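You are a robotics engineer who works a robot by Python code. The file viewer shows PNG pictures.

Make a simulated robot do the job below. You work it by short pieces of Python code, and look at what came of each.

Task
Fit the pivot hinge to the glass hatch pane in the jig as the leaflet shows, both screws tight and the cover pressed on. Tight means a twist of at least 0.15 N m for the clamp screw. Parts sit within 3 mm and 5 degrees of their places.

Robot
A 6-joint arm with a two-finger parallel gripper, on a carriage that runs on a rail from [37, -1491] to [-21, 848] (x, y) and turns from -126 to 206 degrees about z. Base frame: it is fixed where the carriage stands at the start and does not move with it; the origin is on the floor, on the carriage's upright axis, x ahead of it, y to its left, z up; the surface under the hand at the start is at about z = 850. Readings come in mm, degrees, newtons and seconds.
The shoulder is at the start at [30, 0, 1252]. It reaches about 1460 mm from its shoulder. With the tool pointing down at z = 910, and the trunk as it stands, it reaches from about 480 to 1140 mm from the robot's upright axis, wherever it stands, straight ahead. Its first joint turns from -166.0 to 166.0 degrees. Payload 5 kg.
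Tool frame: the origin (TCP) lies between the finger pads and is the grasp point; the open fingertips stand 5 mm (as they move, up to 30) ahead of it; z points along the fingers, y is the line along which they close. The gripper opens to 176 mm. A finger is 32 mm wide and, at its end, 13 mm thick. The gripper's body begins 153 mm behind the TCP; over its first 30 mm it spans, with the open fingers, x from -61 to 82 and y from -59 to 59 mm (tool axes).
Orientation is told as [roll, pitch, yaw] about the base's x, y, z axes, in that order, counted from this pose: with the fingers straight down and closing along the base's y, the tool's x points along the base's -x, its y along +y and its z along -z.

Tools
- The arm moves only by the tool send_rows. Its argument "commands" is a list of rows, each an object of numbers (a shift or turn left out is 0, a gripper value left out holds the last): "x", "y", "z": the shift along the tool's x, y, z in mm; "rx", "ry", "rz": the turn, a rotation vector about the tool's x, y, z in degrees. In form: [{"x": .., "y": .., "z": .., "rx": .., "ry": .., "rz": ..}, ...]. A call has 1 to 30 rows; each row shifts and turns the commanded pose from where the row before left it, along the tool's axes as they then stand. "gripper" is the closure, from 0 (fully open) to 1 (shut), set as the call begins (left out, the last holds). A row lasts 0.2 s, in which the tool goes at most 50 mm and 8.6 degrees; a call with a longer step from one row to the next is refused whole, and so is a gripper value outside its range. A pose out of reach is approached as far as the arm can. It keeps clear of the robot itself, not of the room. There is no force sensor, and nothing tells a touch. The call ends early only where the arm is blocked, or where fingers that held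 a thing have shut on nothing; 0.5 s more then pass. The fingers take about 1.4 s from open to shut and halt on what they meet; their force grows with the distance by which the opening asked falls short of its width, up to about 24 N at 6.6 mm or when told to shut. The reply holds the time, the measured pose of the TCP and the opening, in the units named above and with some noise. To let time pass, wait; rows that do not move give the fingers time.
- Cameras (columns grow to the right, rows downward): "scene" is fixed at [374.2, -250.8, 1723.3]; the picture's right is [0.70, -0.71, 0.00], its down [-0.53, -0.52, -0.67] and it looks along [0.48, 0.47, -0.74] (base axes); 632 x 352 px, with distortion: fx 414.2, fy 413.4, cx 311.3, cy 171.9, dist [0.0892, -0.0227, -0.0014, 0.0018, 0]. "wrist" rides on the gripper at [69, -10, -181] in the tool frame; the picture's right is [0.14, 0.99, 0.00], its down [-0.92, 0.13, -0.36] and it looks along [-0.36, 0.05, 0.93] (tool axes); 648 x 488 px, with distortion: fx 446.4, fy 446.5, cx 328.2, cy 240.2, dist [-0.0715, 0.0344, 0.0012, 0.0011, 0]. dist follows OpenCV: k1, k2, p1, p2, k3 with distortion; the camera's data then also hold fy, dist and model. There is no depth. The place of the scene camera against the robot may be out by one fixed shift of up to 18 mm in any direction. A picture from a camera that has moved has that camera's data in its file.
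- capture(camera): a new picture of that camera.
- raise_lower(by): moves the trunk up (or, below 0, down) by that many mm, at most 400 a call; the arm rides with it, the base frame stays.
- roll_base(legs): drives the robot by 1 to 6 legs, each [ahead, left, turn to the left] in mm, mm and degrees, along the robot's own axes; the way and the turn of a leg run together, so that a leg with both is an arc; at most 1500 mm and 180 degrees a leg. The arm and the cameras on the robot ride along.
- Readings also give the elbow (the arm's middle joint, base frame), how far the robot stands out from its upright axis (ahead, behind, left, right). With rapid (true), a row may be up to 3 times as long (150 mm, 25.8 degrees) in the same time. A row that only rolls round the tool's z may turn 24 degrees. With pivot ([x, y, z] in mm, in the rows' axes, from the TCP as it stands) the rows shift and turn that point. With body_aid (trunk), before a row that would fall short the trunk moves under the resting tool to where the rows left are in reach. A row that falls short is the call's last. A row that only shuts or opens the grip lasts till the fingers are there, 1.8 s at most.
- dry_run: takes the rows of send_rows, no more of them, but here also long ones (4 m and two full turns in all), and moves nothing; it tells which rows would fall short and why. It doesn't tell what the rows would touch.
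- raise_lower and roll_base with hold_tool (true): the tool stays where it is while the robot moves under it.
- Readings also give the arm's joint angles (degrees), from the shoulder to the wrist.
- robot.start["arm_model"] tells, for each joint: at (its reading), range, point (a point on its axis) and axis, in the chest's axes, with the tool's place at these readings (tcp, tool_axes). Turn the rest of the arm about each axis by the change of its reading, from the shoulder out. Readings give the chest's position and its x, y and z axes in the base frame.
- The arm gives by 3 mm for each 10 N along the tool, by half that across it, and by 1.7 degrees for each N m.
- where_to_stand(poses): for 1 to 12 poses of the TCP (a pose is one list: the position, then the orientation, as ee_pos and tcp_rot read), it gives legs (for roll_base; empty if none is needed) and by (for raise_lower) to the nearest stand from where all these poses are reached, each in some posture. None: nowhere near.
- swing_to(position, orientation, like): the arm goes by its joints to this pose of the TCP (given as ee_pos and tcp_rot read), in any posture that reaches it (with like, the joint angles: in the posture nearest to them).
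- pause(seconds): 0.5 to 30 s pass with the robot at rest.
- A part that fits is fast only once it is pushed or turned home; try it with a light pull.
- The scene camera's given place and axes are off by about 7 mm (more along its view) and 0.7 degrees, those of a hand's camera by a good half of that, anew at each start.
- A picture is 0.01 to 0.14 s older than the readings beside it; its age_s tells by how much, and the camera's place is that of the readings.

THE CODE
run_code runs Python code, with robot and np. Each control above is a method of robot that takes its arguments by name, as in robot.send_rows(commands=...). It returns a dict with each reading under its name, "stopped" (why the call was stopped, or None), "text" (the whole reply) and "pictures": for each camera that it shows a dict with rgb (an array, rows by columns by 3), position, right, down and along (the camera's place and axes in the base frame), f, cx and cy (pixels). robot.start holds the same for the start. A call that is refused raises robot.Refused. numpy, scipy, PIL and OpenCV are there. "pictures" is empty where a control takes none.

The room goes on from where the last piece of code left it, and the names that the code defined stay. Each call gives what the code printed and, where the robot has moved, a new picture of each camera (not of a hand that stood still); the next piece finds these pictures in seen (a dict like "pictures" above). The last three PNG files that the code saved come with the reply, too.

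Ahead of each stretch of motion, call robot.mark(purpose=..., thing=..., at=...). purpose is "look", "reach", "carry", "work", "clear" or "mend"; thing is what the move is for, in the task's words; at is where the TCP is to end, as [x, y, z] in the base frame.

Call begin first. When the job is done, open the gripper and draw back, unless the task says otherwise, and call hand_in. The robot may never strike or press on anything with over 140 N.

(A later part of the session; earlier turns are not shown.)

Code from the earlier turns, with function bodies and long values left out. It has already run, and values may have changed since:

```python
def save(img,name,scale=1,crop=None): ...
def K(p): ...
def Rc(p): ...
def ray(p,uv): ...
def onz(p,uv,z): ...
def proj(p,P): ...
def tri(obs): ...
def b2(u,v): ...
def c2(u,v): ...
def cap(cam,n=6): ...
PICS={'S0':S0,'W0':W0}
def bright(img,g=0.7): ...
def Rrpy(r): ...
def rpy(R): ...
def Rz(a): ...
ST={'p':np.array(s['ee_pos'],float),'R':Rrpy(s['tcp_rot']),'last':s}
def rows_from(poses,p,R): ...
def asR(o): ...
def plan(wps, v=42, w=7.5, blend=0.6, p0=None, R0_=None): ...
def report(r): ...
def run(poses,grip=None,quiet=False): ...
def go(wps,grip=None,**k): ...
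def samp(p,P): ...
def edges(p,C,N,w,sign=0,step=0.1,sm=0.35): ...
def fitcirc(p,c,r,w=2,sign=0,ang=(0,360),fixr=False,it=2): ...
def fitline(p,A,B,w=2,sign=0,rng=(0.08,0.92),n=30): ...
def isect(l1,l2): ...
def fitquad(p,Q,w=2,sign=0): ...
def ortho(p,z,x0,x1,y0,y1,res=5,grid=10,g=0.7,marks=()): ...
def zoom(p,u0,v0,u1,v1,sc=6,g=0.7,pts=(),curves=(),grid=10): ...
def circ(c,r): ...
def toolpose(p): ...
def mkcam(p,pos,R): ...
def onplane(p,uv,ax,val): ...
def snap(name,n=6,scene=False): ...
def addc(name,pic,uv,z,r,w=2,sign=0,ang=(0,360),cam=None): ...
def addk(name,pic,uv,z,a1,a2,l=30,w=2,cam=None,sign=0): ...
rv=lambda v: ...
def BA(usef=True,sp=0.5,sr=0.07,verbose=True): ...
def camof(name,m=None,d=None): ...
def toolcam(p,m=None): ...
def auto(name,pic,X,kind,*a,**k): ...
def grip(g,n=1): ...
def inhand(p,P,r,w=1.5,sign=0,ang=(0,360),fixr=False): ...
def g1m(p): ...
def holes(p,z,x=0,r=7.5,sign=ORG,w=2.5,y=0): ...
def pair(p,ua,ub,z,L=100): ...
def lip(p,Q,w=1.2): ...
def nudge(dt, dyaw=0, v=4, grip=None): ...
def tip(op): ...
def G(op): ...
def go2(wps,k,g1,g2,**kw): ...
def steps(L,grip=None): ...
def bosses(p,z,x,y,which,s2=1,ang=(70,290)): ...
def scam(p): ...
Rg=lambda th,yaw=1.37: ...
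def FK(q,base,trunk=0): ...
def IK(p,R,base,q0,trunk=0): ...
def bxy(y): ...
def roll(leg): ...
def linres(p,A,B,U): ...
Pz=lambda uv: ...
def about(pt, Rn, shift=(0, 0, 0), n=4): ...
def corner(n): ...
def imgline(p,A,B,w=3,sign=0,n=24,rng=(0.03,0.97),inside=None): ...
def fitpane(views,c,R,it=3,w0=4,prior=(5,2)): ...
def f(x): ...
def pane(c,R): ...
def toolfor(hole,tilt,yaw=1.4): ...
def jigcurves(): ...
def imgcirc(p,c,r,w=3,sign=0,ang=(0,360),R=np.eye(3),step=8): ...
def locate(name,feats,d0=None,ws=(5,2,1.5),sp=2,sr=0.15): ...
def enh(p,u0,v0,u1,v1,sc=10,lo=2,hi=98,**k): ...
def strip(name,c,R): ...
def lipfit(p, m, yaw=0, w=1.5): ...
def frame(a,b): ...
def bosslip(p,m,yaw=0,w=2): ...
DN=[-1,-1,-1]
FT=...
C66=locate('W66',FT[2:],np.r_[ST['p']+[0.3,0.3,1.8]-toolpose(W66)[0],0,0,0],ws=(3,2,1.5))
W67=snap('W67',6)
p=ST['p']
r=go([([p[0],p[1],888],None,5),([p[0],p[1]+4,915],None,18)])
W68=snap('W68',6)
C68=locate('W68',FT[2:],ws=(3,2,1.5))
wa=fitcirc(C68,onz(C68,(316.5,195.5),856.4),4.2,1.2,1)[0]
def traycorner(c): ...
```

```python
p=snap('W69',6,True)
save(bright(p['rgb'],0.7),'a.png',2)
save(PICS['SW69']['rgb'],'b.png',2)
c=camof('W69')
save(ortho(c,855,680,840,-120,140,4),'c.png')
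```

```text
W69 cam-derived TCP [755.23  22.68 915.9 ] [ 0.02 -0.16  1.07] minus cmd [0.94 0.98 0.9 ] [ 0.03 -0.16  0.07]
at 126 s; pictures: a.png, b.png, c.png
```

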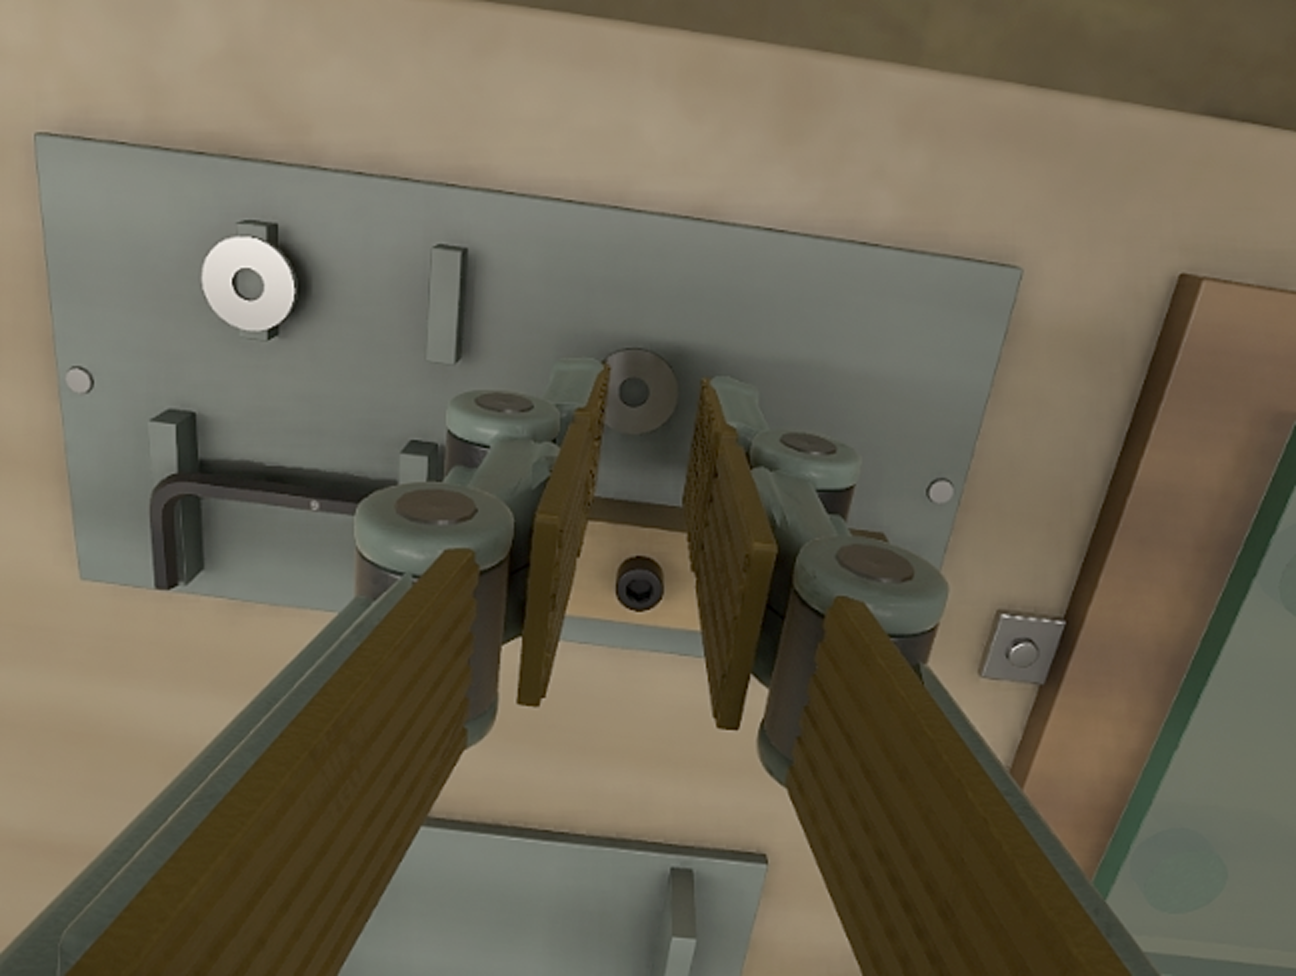

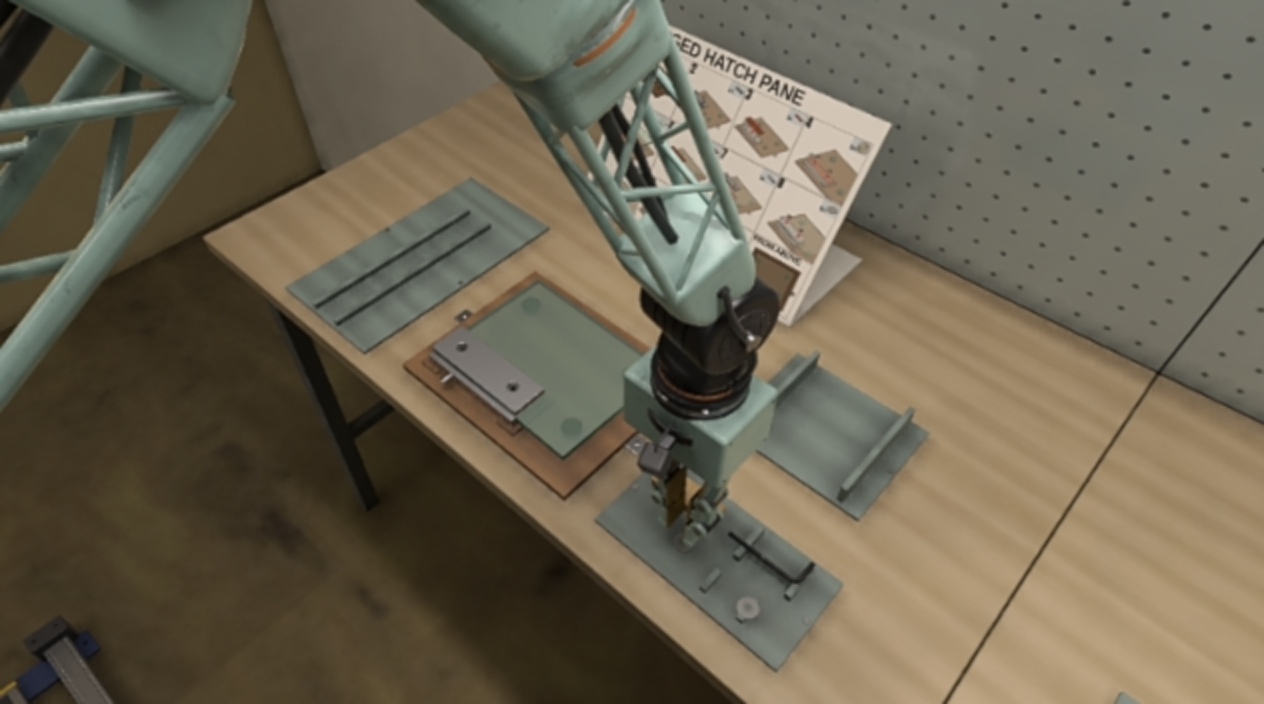

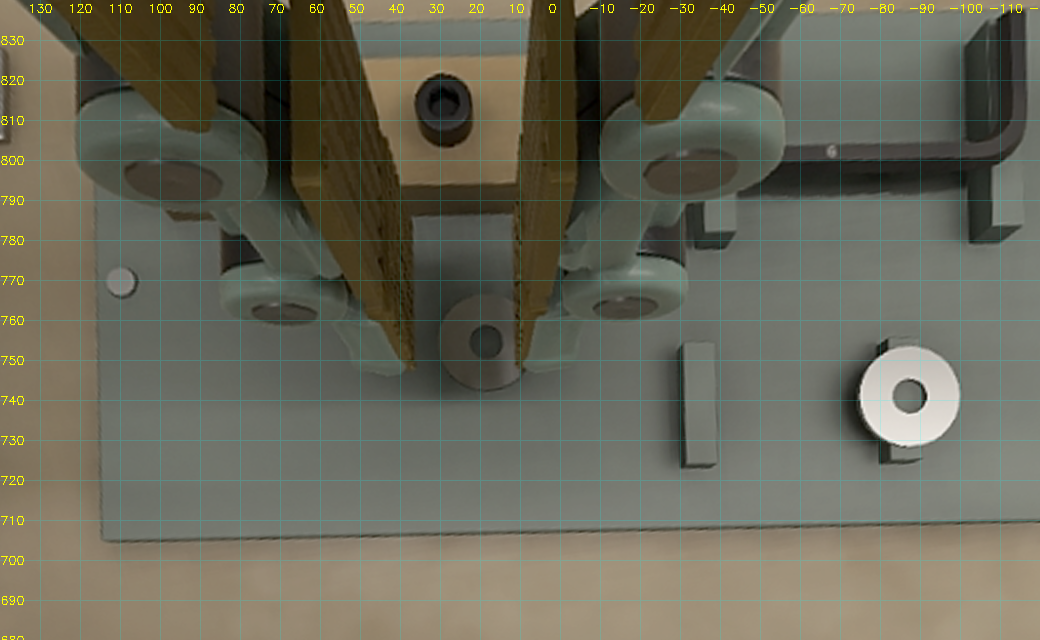

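```python
wa=np.array([754.05,18.54]);cn=np.array([704.7,115.5]);ty=np.radians(1.37)
din=np.array([np.cos(ty-np.pi/4),np.sin(ty-np.pi/4)])   # inward diagonal
tgt=cn+7.0*din;u=(tgt-wa);Ld=np.linalg.norm(u);u/=Ld;yw=np.degrees(np.arctan2(-u[0],u[1]));print(tgt,Ld,yw)
off=np.array([0.6,0.8])
e=wa+u*(Ld-14+4)-off
robot.mark(purpose='mend',thing='first washer',at=[float(e[0]),float(e[1]),883.0])
P=plan([([*(wa-off),896],[0,0,yw-0.2],10),([*(wa-off),882.4],None,6)])
P+=plan([([*e,882.4],None,14)],p0=P[-1][0],R0_=P[-1][1])
print(len(P));run(P,grip=G(32))
p=snap('W70');save(bright(p['rgb'],0.7),'a.png',2)
```

```text
[709.77 110.67] 102.22011333055264 25.67178999999838
15
t 129.3 cmd [713.5  100.86 882.4 ] [ 0.    0.   25.47] | meas [715.4, 102.0, 886.5] [-0.7, -0.2, 25.7] grip 32.6 J [3.6, 47.6, 0.0, 115.7, -1.6, 16.2, -28.1]  
W70 cam-derived TCP [716.01 101.28 886.3 ] [-0.7  -0.41 25.77] minus cmd [2.51 0.43 3.9 ] [-0.45 -0.67  0.29]
at 129 s; pictures: scene, wrist, a.png
```

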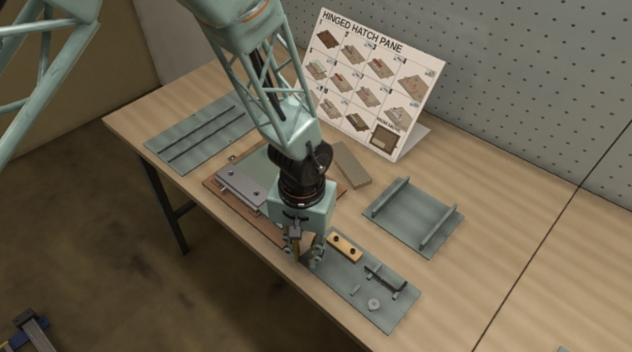

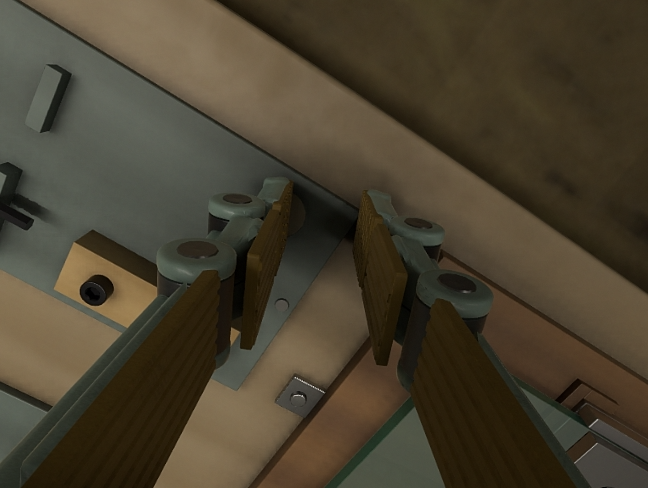

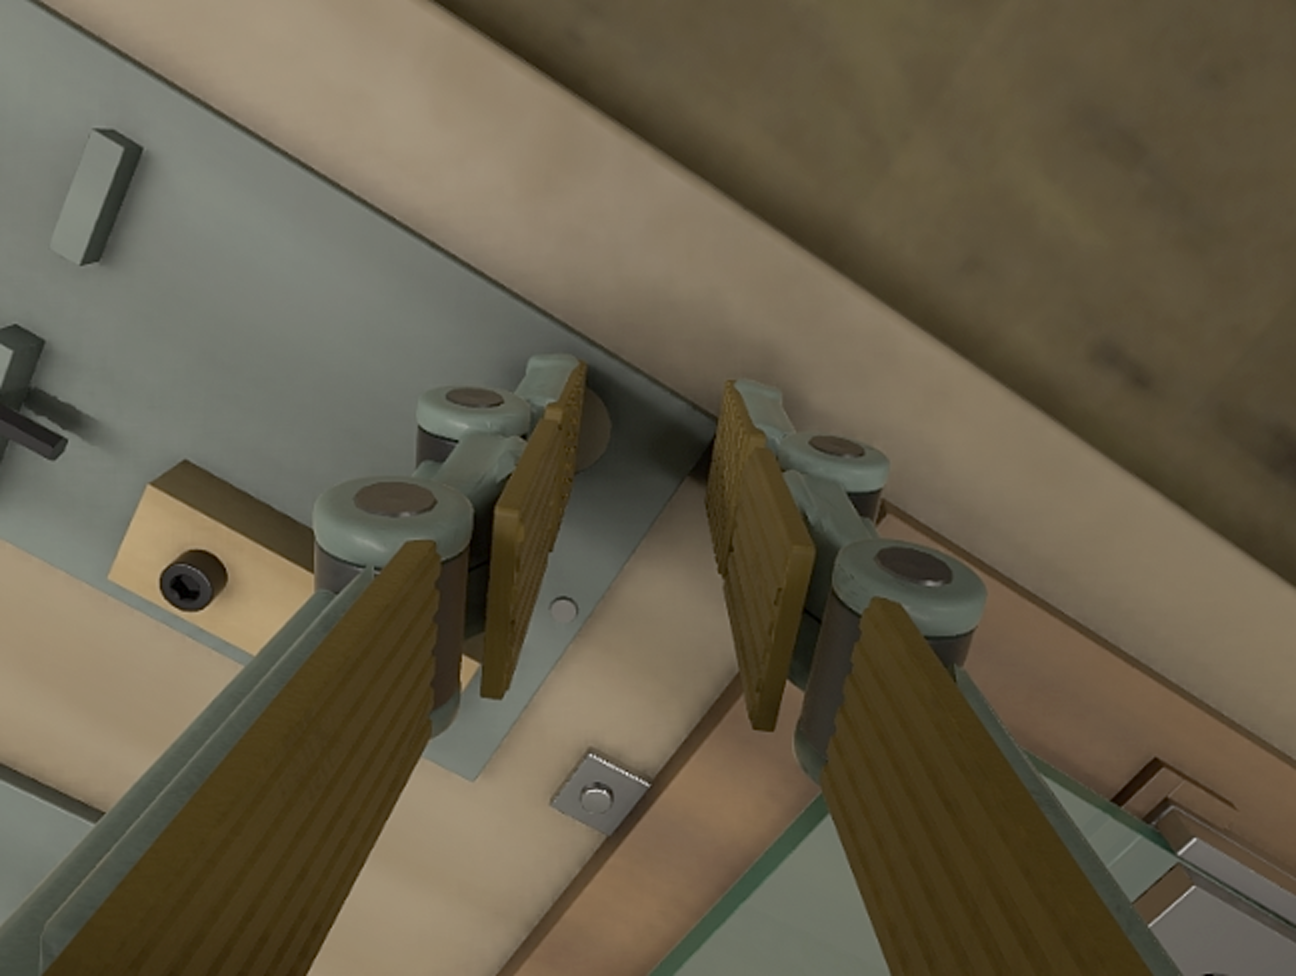

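```python
c=camof('W70');print(c['tcp'])
save(enh(p,260,160,400,270,8),'a.png')
save(ortho(c,854.4,690,790,40,130,10,g=0.5),'b.png')
for uv in [(305.5,213),(295,194),(290,236)]: print(onz(c,uv,856.4))
```

```text
[716.01 101.28 886.3 ]
[720.08  93.08 856.4 ]
[714.91  83.81 856.4 ]
[734.32  93.16 856.4 ]
at 129 s; pictures: a.png, b.png
```

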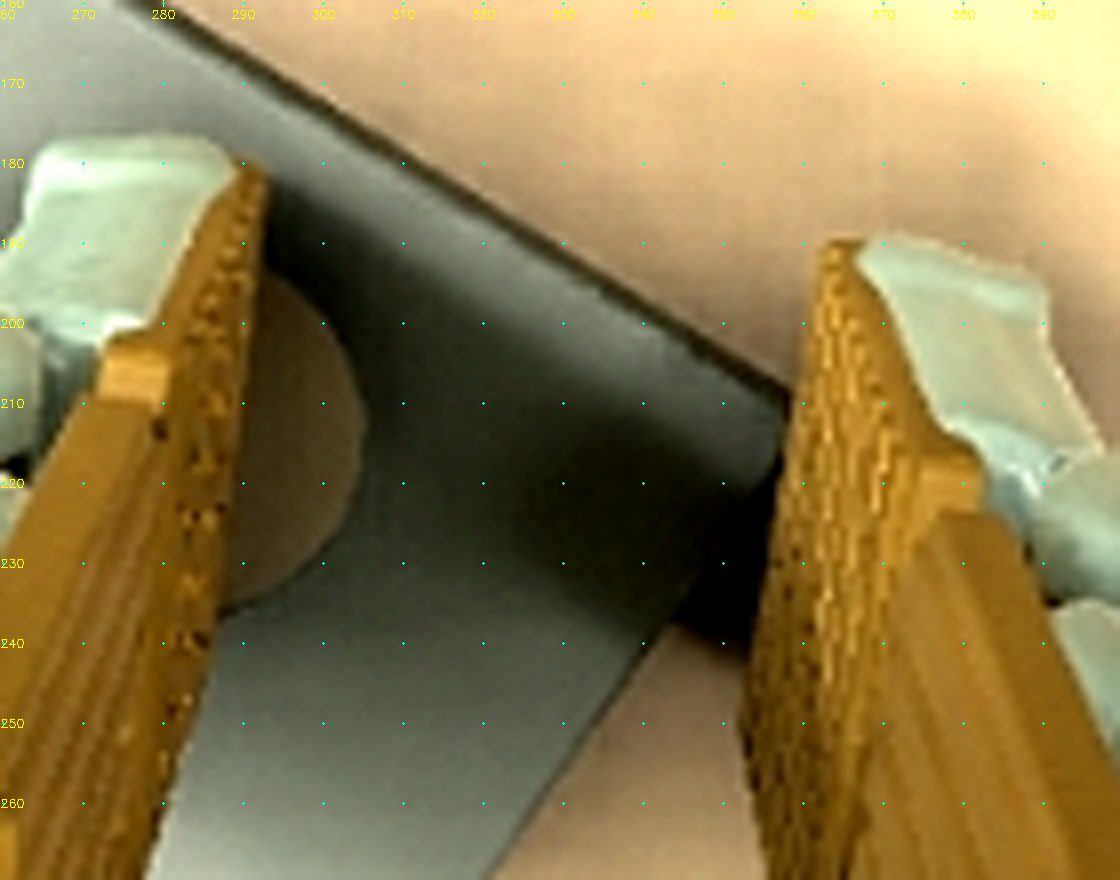

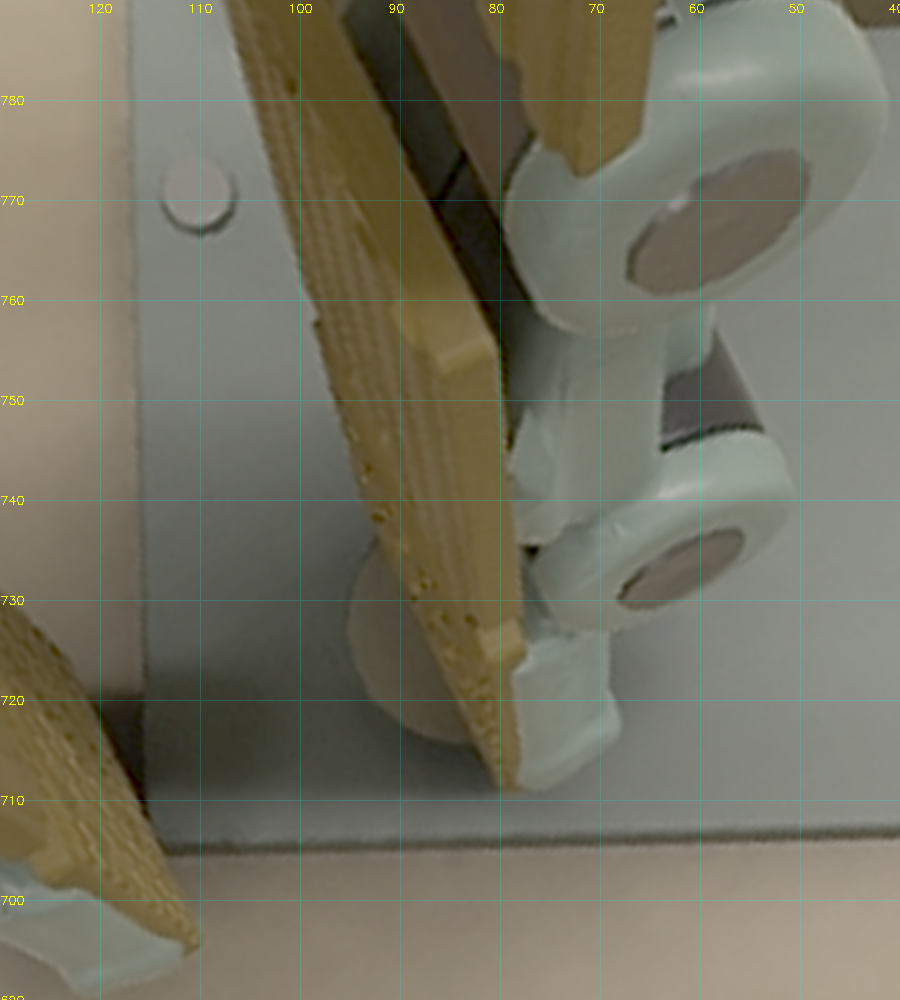

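```python
def washA(name,c0,ang):
    c=camof(name);w=fitcirc(c,[*c0,856.4],12,2.5,[-1,0.3,0.5],ang=ang,fixr=True,it=3)
    l1=fitline(c,[706.5,30,854.4],[705.3,90,854.4],1.5,DN);l2=fitline(c,[728,116,854.4],[760,116.8,854.4],1.5,[1,0,-0.7])
    k=isect(l1,l2);wt=c['Rt'].T@(w[0]-c['tcp'])
    d=w[0][:2]-np.array(k)[:2];print('washer',w[0],'e %.2f'%w[2],'tool',wt,'corner',k,'s %.2f w %.2f'%(d@din,d@np.array([-din[1],din[0]])));return c,w[0],np.array(k)[:2]
c,w,k=washA('W70',(726.5,83),(55,175))
save(zoom(c,260,160,400,270,8,0.5,curves=[circ(w,12)],pts=[[*k,854.4]]),'a.png')
d=k+7*din-w[:2];print(d,np.linalg.norm(d))
```

```text
washer [726.99  82.86 856.4 ] e 0.07 tool [ -1.66 -21.    30.17] corner [705.47 115.42 854.4 ] s 38.03 w -8.72
[-16.45  27.72] 32.235786306232
at 129 s; pictures: a.png
```

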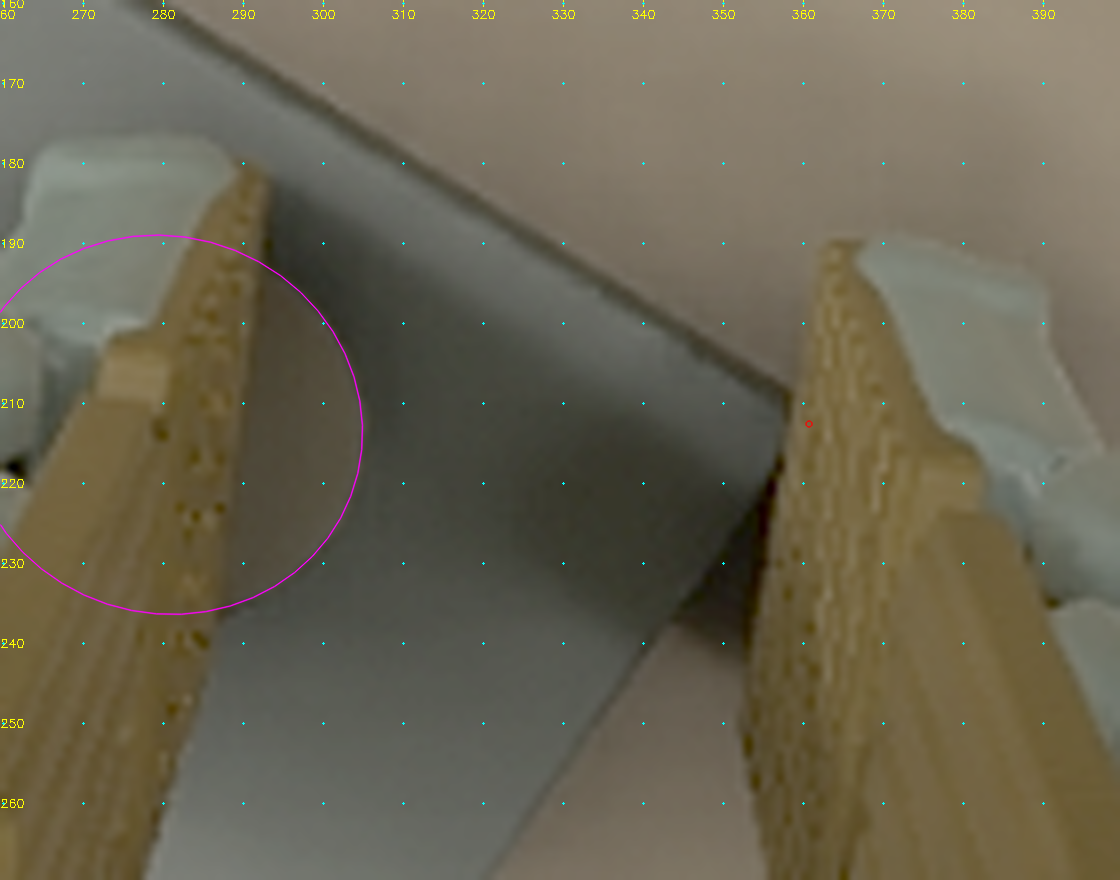

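```python
uy=ST['R'][:2,1]
m=d-uy*6.3-uy*7.0
go([(ST['p']+[*m,0.3],None,7)],grip=G(19.6))
p=snap('W71')
c,w,k=washA('W71',w[:2]+d-7*uy,(55,175))
save(zoom(c,260,160,400,270,8,0.5,curves=[circ(w,12)],pts=[[*k,854.4]]),'a.png')
```

```text
t 130.4 cmd [702.77 116.57 882.7 ] [ 0.    0.   25.47] | meas [704.8, 115.6, 885.9] [-0.5, -0.2, 25.7] grip 20.4 J [2.5, 47.3, 0.0, 117.1, -1.4, 15.2, -27.2]  
W71 cam-derived TCP [704.82 115.83 887.5 ] [-0.53 -0.23 25.7 ] minus cmd [ 2.05 -0.74  4.8 ] [-0.38 -0.44  0.23]
washer [709.61 101.65 856.4 ] e 0.45 tool [  1.95 -14.57  31.23] corner [705.34 117.67 854.4 ] s 14.15 w -8.64
at 130 s; pictures: scene, wrist, a.png
```

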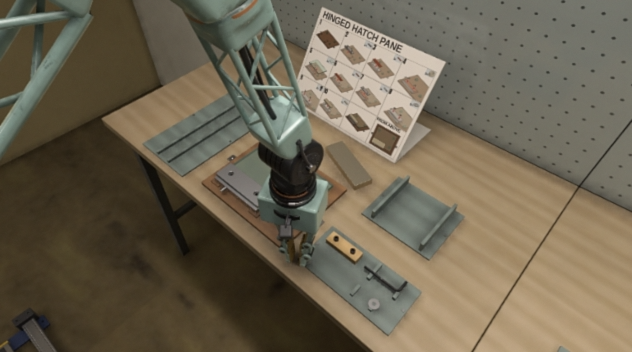

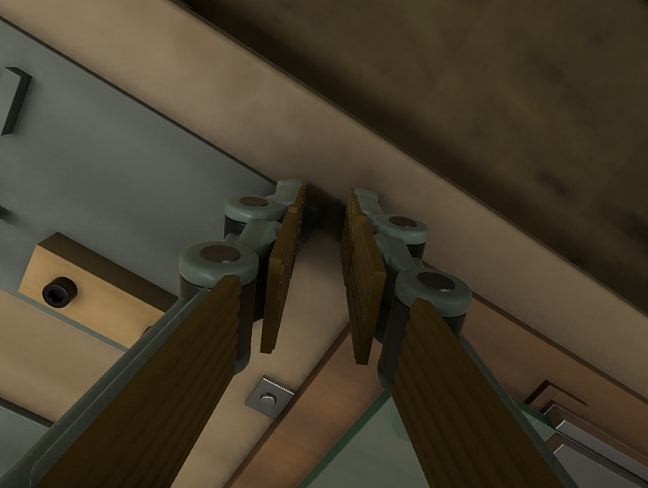

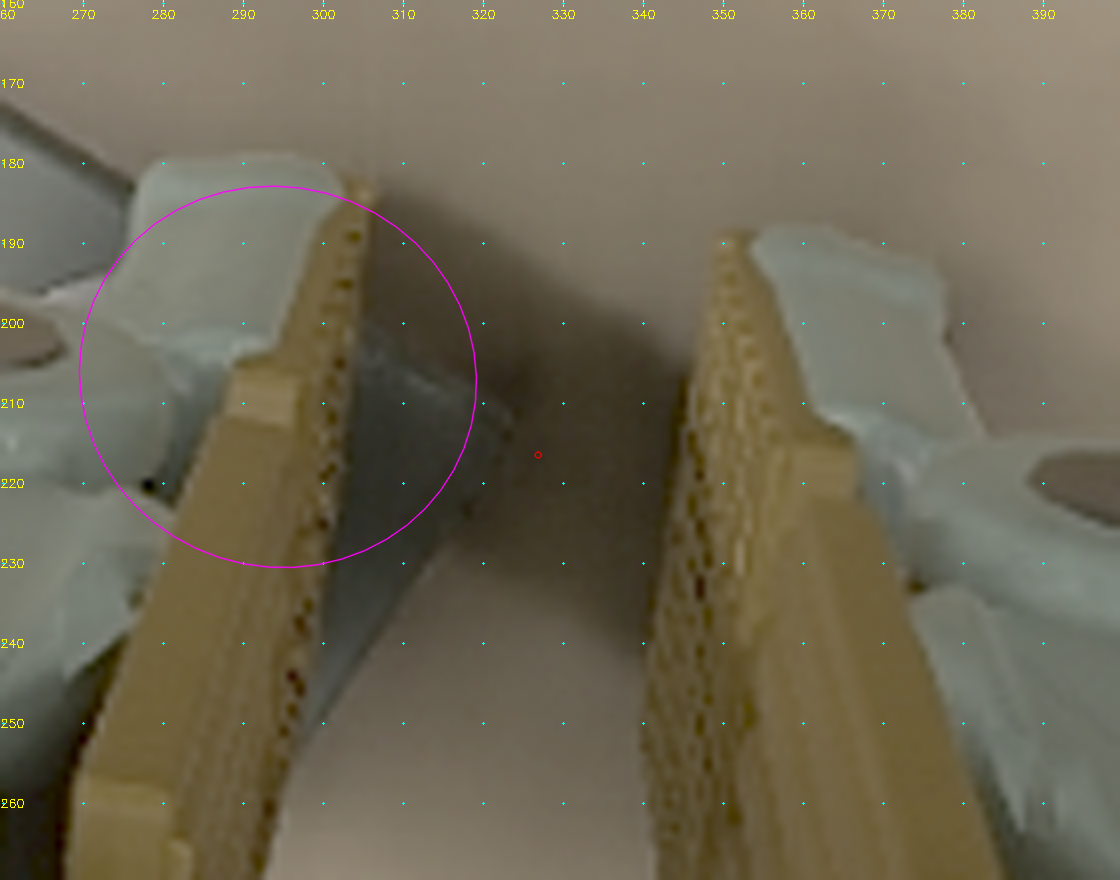

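```python
S=cap('scene',10);PICS['SW71']=S;sc=scam(S)
print(proj(sc,np.array([715,100,856.])))
save(enh(S,285,240,335,285,20,curves=[]),'a.png')
save(zoom(sc,285,240,335,285,20,0.8,curves=[circ([727,82.9,856.4],12)],pts=[[704.7,115.5,854.4]]),'b.png')
save(enh(p,200,160,360,270,7),'c.png')
for i in range(3): snap('tmp',4)
```

```text
[304.47 259.73]
tmp cam-derived TCP [704.82 115.83 887.5 ] [-0.53 -0.23 25.7 ] minus cmd [ 2.05 -0.74  4.8 ] [-0.38 -0.44  0.23]
tmp cam-derived TCP [704.82 115.83 887.5 ] [-0.53 -0.23 25.7 ] minus cmd [ 2.05 -0.74  4.8 ] [-0.38 -0.44  0.23]
tmp cam-derived TCP [704.82 115.83 887.5 ] [-0.53 -0.23 25.7 ] minus cmd [ 2.05 -0.74  4.8 ] [-0.38 -0.44  0.23]
at 130 s; pictures: a.png, b.png, c.png
```

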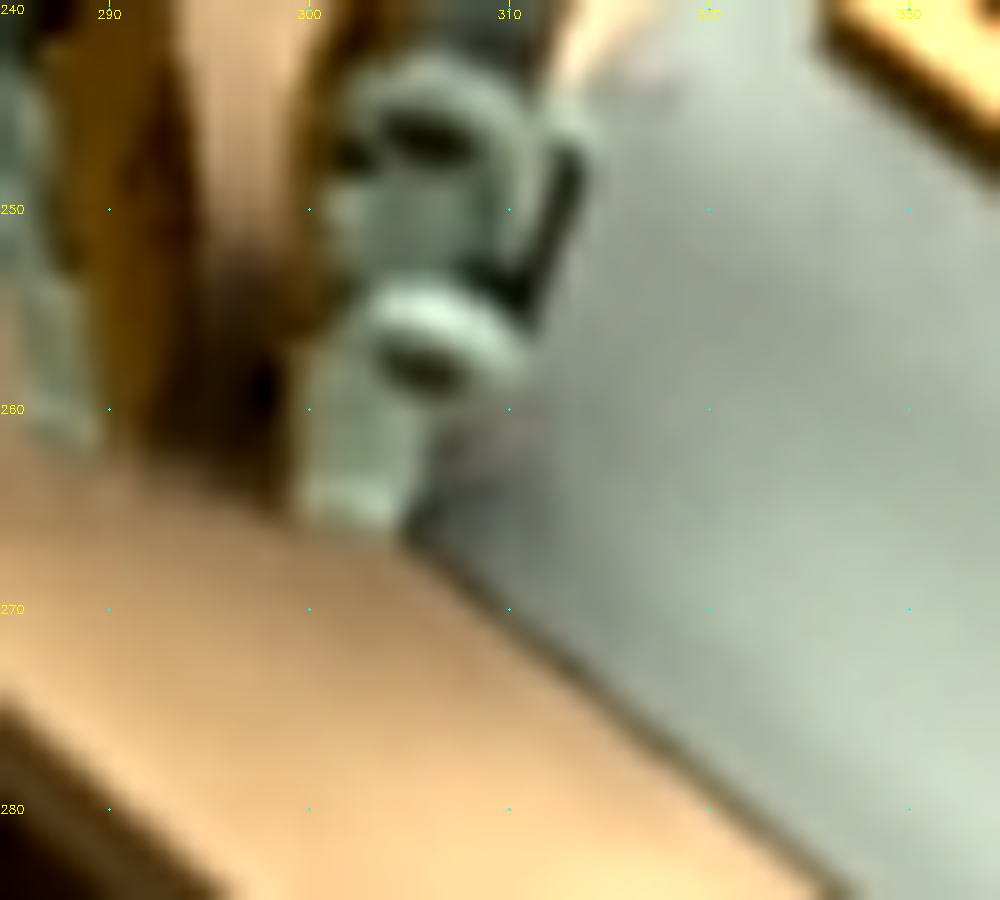

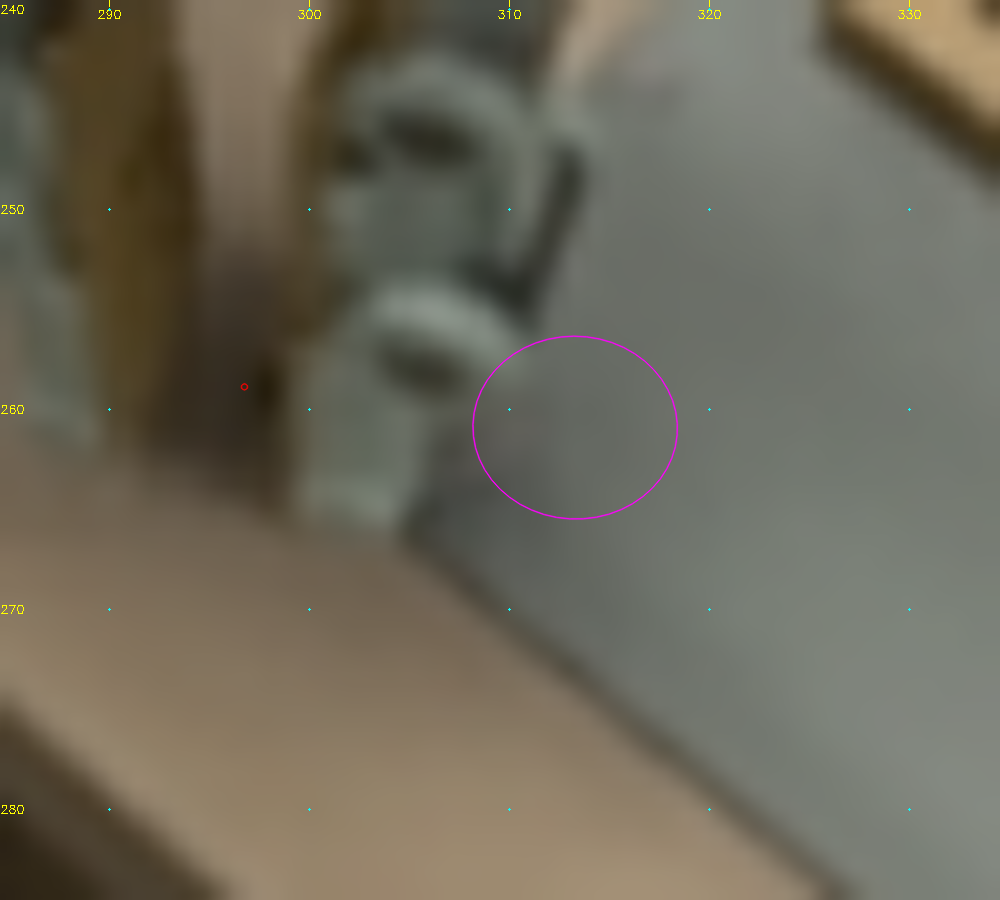

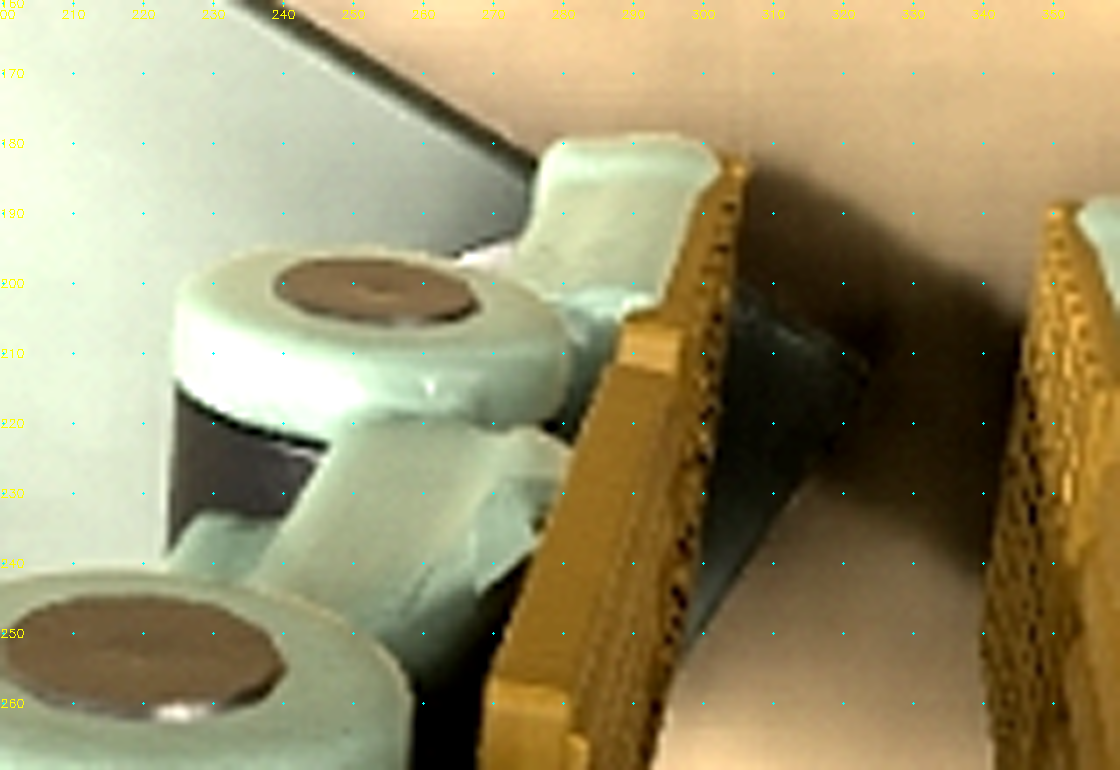

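```python
c=camof('W71');print(onz(c,(270,194.5),856.4))
w0=np.array([718.3,96.0]);u=tgt-w0;u/=np.linalg.norm(u);yw=np.degrees(np.arctan2(-u[1],-u[0]));print(u,yw)
b=w0-u*33-off
robot.mark(purpose='mend',thing='first washer',at=[float(b[0]),float(b[1]),887.0])
p0=ST['p'].copy()
go([(p0+[0,0,9],None,5),([*b,892],[0,0,yw]),([*b,886],None,6)],w=8.4)
p=snap('W72')
save(bright(p['rgb'],0.7),'a.png',2)
```

```text
[710.77  88.65 856.4 ]
[-0.5   0.86] -59.81407624245298
t 133.9 cmd [734.29  66.67 886.  ] [  0.     0.   -59.81] | meas [737.7, 66.3, 887.0] [0.3, 0.2, -59.6] grip 19.8 J [6.6, 48.5, 0.0, 112.1, 0.7, 19.3, 52.1]  
W72 cam-derived TCP [736.27  65.08 886.13] [  0.18   0.08 -59.57] minus cmd [ 1.97 -1.6   0.13] [ 0.16 -0.11  0.24]
at 134 s; pictures: scene, wrist, a.png
```

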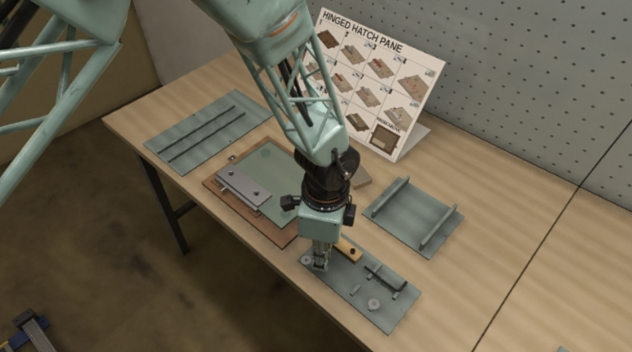

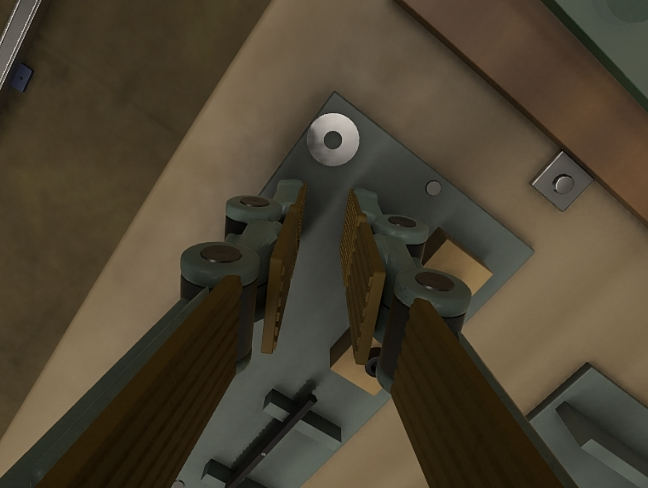

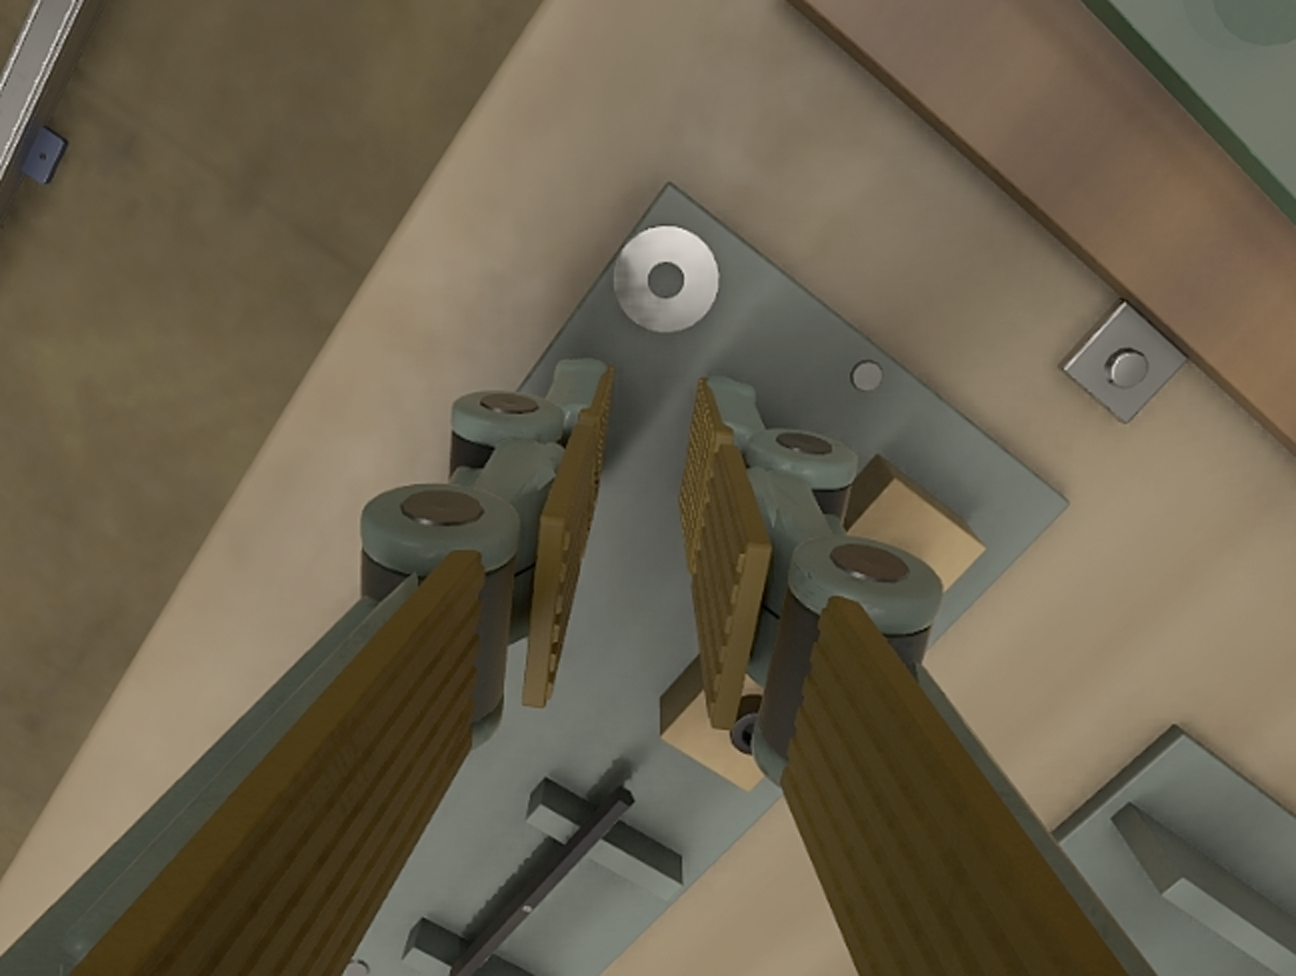

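```python
def wc(name,uvw,uvk,ang=(0,360),L1=(30,50),L2=(22,55),sg=DN):
    c=camof(name);w=fitcirc(c,onz(c,uvw,856.4),12,2,sg,ang=ang,it=3);h=fitcirc(c,w[0],4.2,1.2,0)
    k0=onz(c,uvk,854.4);e1=np.array([np.sin(ty),-np.cos(ty),0]);e2=np.array([np.cos(ty),np.sin(ty),0])
    l1=fitline(c,k0+e1*L1[1],k0+e1*L1[0],1.5,[1,0,-0.7]);l2=fitline(c,k0+e2*L2[0],k0+e2*L2[1],1.5,[1,0,-0.7]);k=np.array(isect(l1,l2))[:2]
    T=lambda P:c['Rt'].T@(np.array(P)-c['tcp'])
    d=w[0][:2]-k;print('washer',w[0],'r %.2f e %.2f'%w[1:],'hole',h[0],'tool',T(w[0]),'corner',k,k0,'tool',T([*k,854.4]),'s %.2f w %.2f'%(d@din,d@np.array([-din[1],din[0]])));return c,w[0],k
c,w,k=wc('W72',(333,139.5),(334.5,91.5))
save(zoom(c,270,80,400,210,8,0.6,curves=[circ(w,12)],pts=[[*k,854.4]]),'a.png')
```

```text
washer [716.97  96.29 856.4 ] r 11.96 e 0.03 hole [716.99  96.25 856.4 ] tool [36.65 -0.93 29.78] corner [703.71 113.91] [704.57 113.24 854.4 ] tool [58.55 -3.45 31.81] s 21.76 w -3.60
at 134 s; pictures: a.png
```

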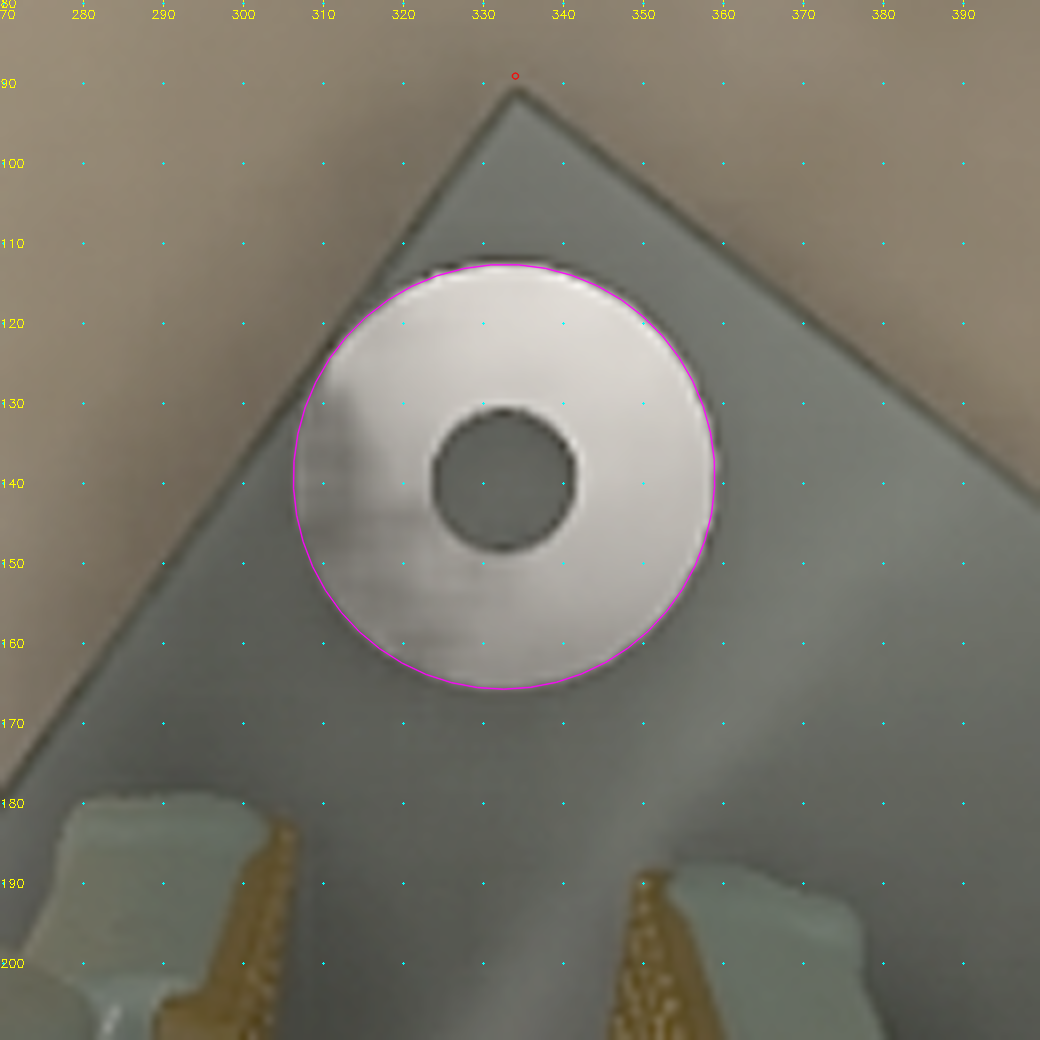

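```python
e=ST['p']+ST['R']@np.array([21,-0.2,6])
robot.mark(purpose='mend',thing='first washer',at=[float(v) for v in e])
steps([[1.5,-0.1,2],[2,-0.1,2.5],[2.5,0,1.5],[3,0,0],[3.5,0,0],[3.5,0,0],[3,0,0],[2,0,0]],grip=G(1.0))
p=snap('W73')
save(zoom(p,270,110,400,240,8,0.6),'a.png')
```

```text
t 135.9 cmd [723.56  84.73 880.  ] [  0.     0.   -59.81] | meas [726.7, 84.2, 882.1] [0.4, -0.2, -59.6] grip 0.1 J [5.1, 48.5, 0.0, 113.8, 0.2, 17.5, 54.0]  
W73 cam-derived TCP [725.89  83.05 882.19] [  0.23  -0.29 -59.59] minus cmd [ 2.33 -1.68  2.19] [-0.13 -0.35  0.22]
at 136 s; pictures: scene, wrist, a.png
```

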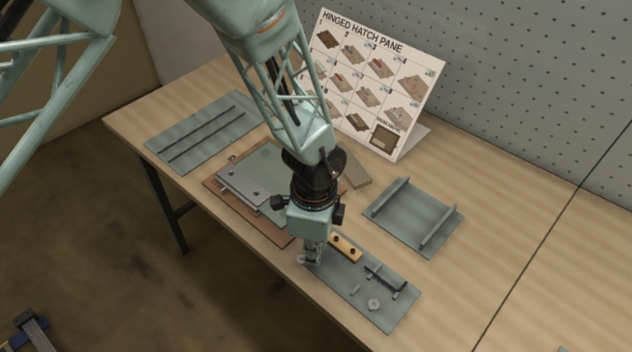

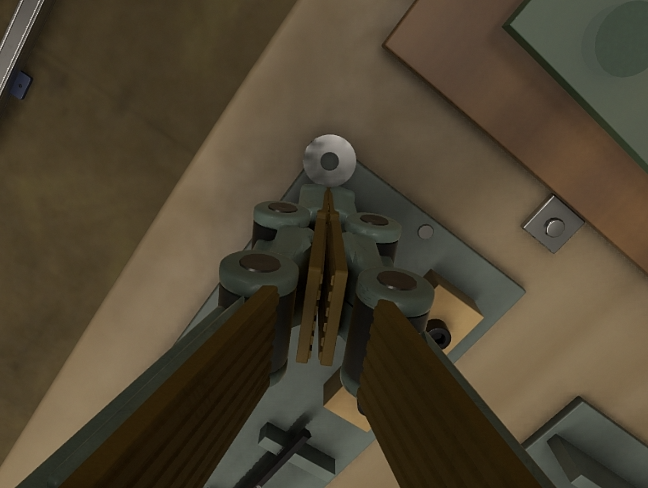

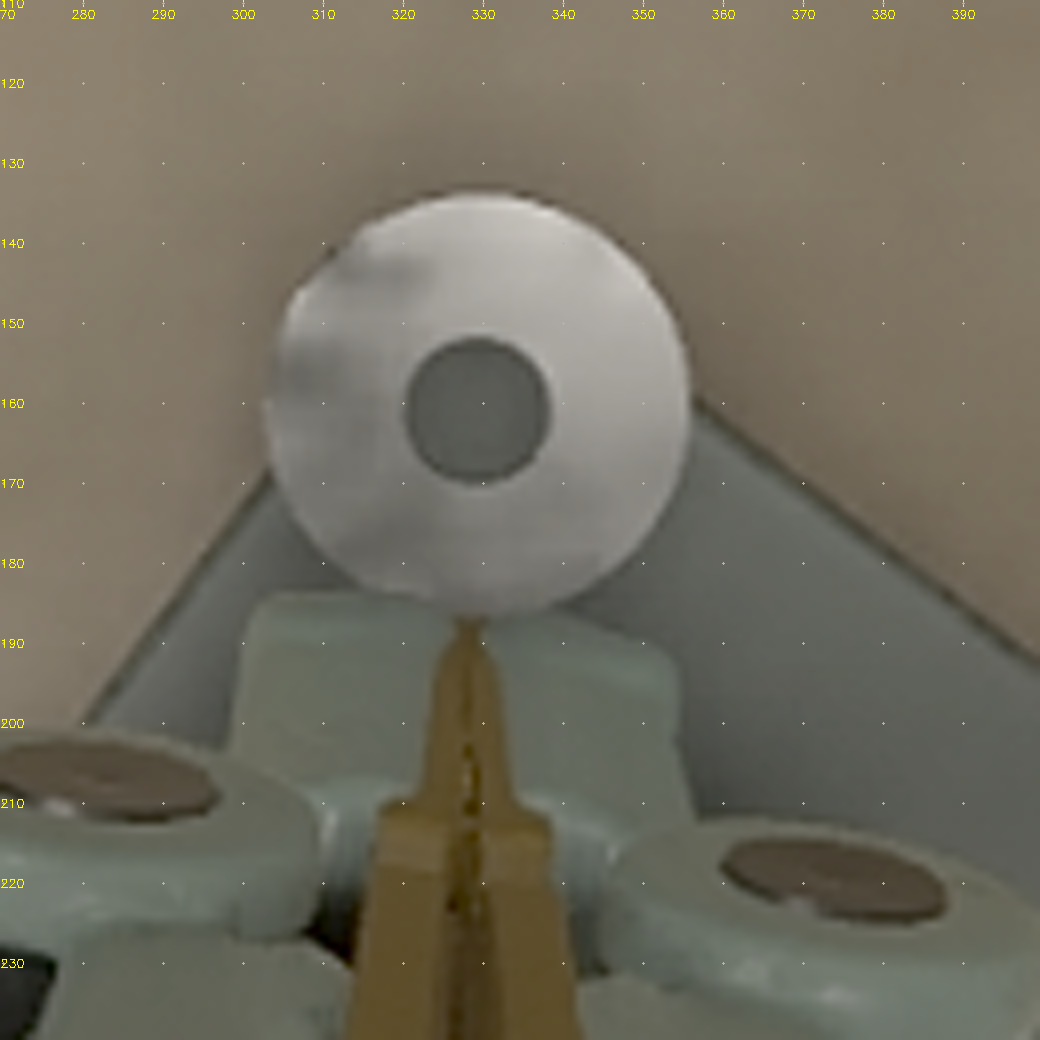

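```python
def wc2(name,uvw,k0,L1=(20,31),L2=(20,55),ang=(0,360)):
    c=camof(name);h=fitcirc(c,onz(c,uvw,856.4),4.2,1.5,1,it=3)
    k0=np.array([*k0,854.4]);e1=np.array([np.sin(ty),-np.cos(ty),0]);e2=np.array([np.cos(ty),np.sin(ty),0])
    offs=[]
    for e,n,L in ((e1,-e2,L1),(e2,-e1,L2)):
        P=k0+np.linspace(*L,15)[:,None]*e;E,m=edges(c,P,np.tile(n,(15,1)),2.5,[1,0,-0.7]);offs.append(np.median((E-k0)@n)-0.75)
    k=(k0-e2*offs[0]-e1*offs[1])[:2]
    T=lambda P:c['Rt'].T@(np.array(P)-c['tcp'])
    d=h[0][:2]-k;print('hole',h[0],'r %.2f'%h[1],'tool',T(h[0]),'corner',k,'s %.2f w %.2f'%(d@din,d@np.array([-din[1],din[0]])));return c,h[0],k
wc2('W72',(333,139.5),(704.5,113.3),L1=(30,50))
c,w,k=wc2('W73',(329.3,161),(704.5,113.3))
save(zoom(c,270,110,400,240,8,0.6,curves=[circ(w,12),np.array([[*k,854.4]])+np.array([[np.sin(ty)*40,-np.cos(ty)*40,0],[0,0,0],[np.cos(ty)*40,np.sin(ty)*40,0]])]),'a.png')
```

```text
hole [716.99  96.25 856.4 ] r 4.17 tool [36.59 -0.93 29.78] corner [704.57 113.23] s 20.71 w -3.73
hole [711.11 106.11 856.4 ] r 4.23 tool [27.49 -1.18 25.65] corner [704.22 113.23] s 9.91 w -0.40
at 136 s; pictures: a.png
```

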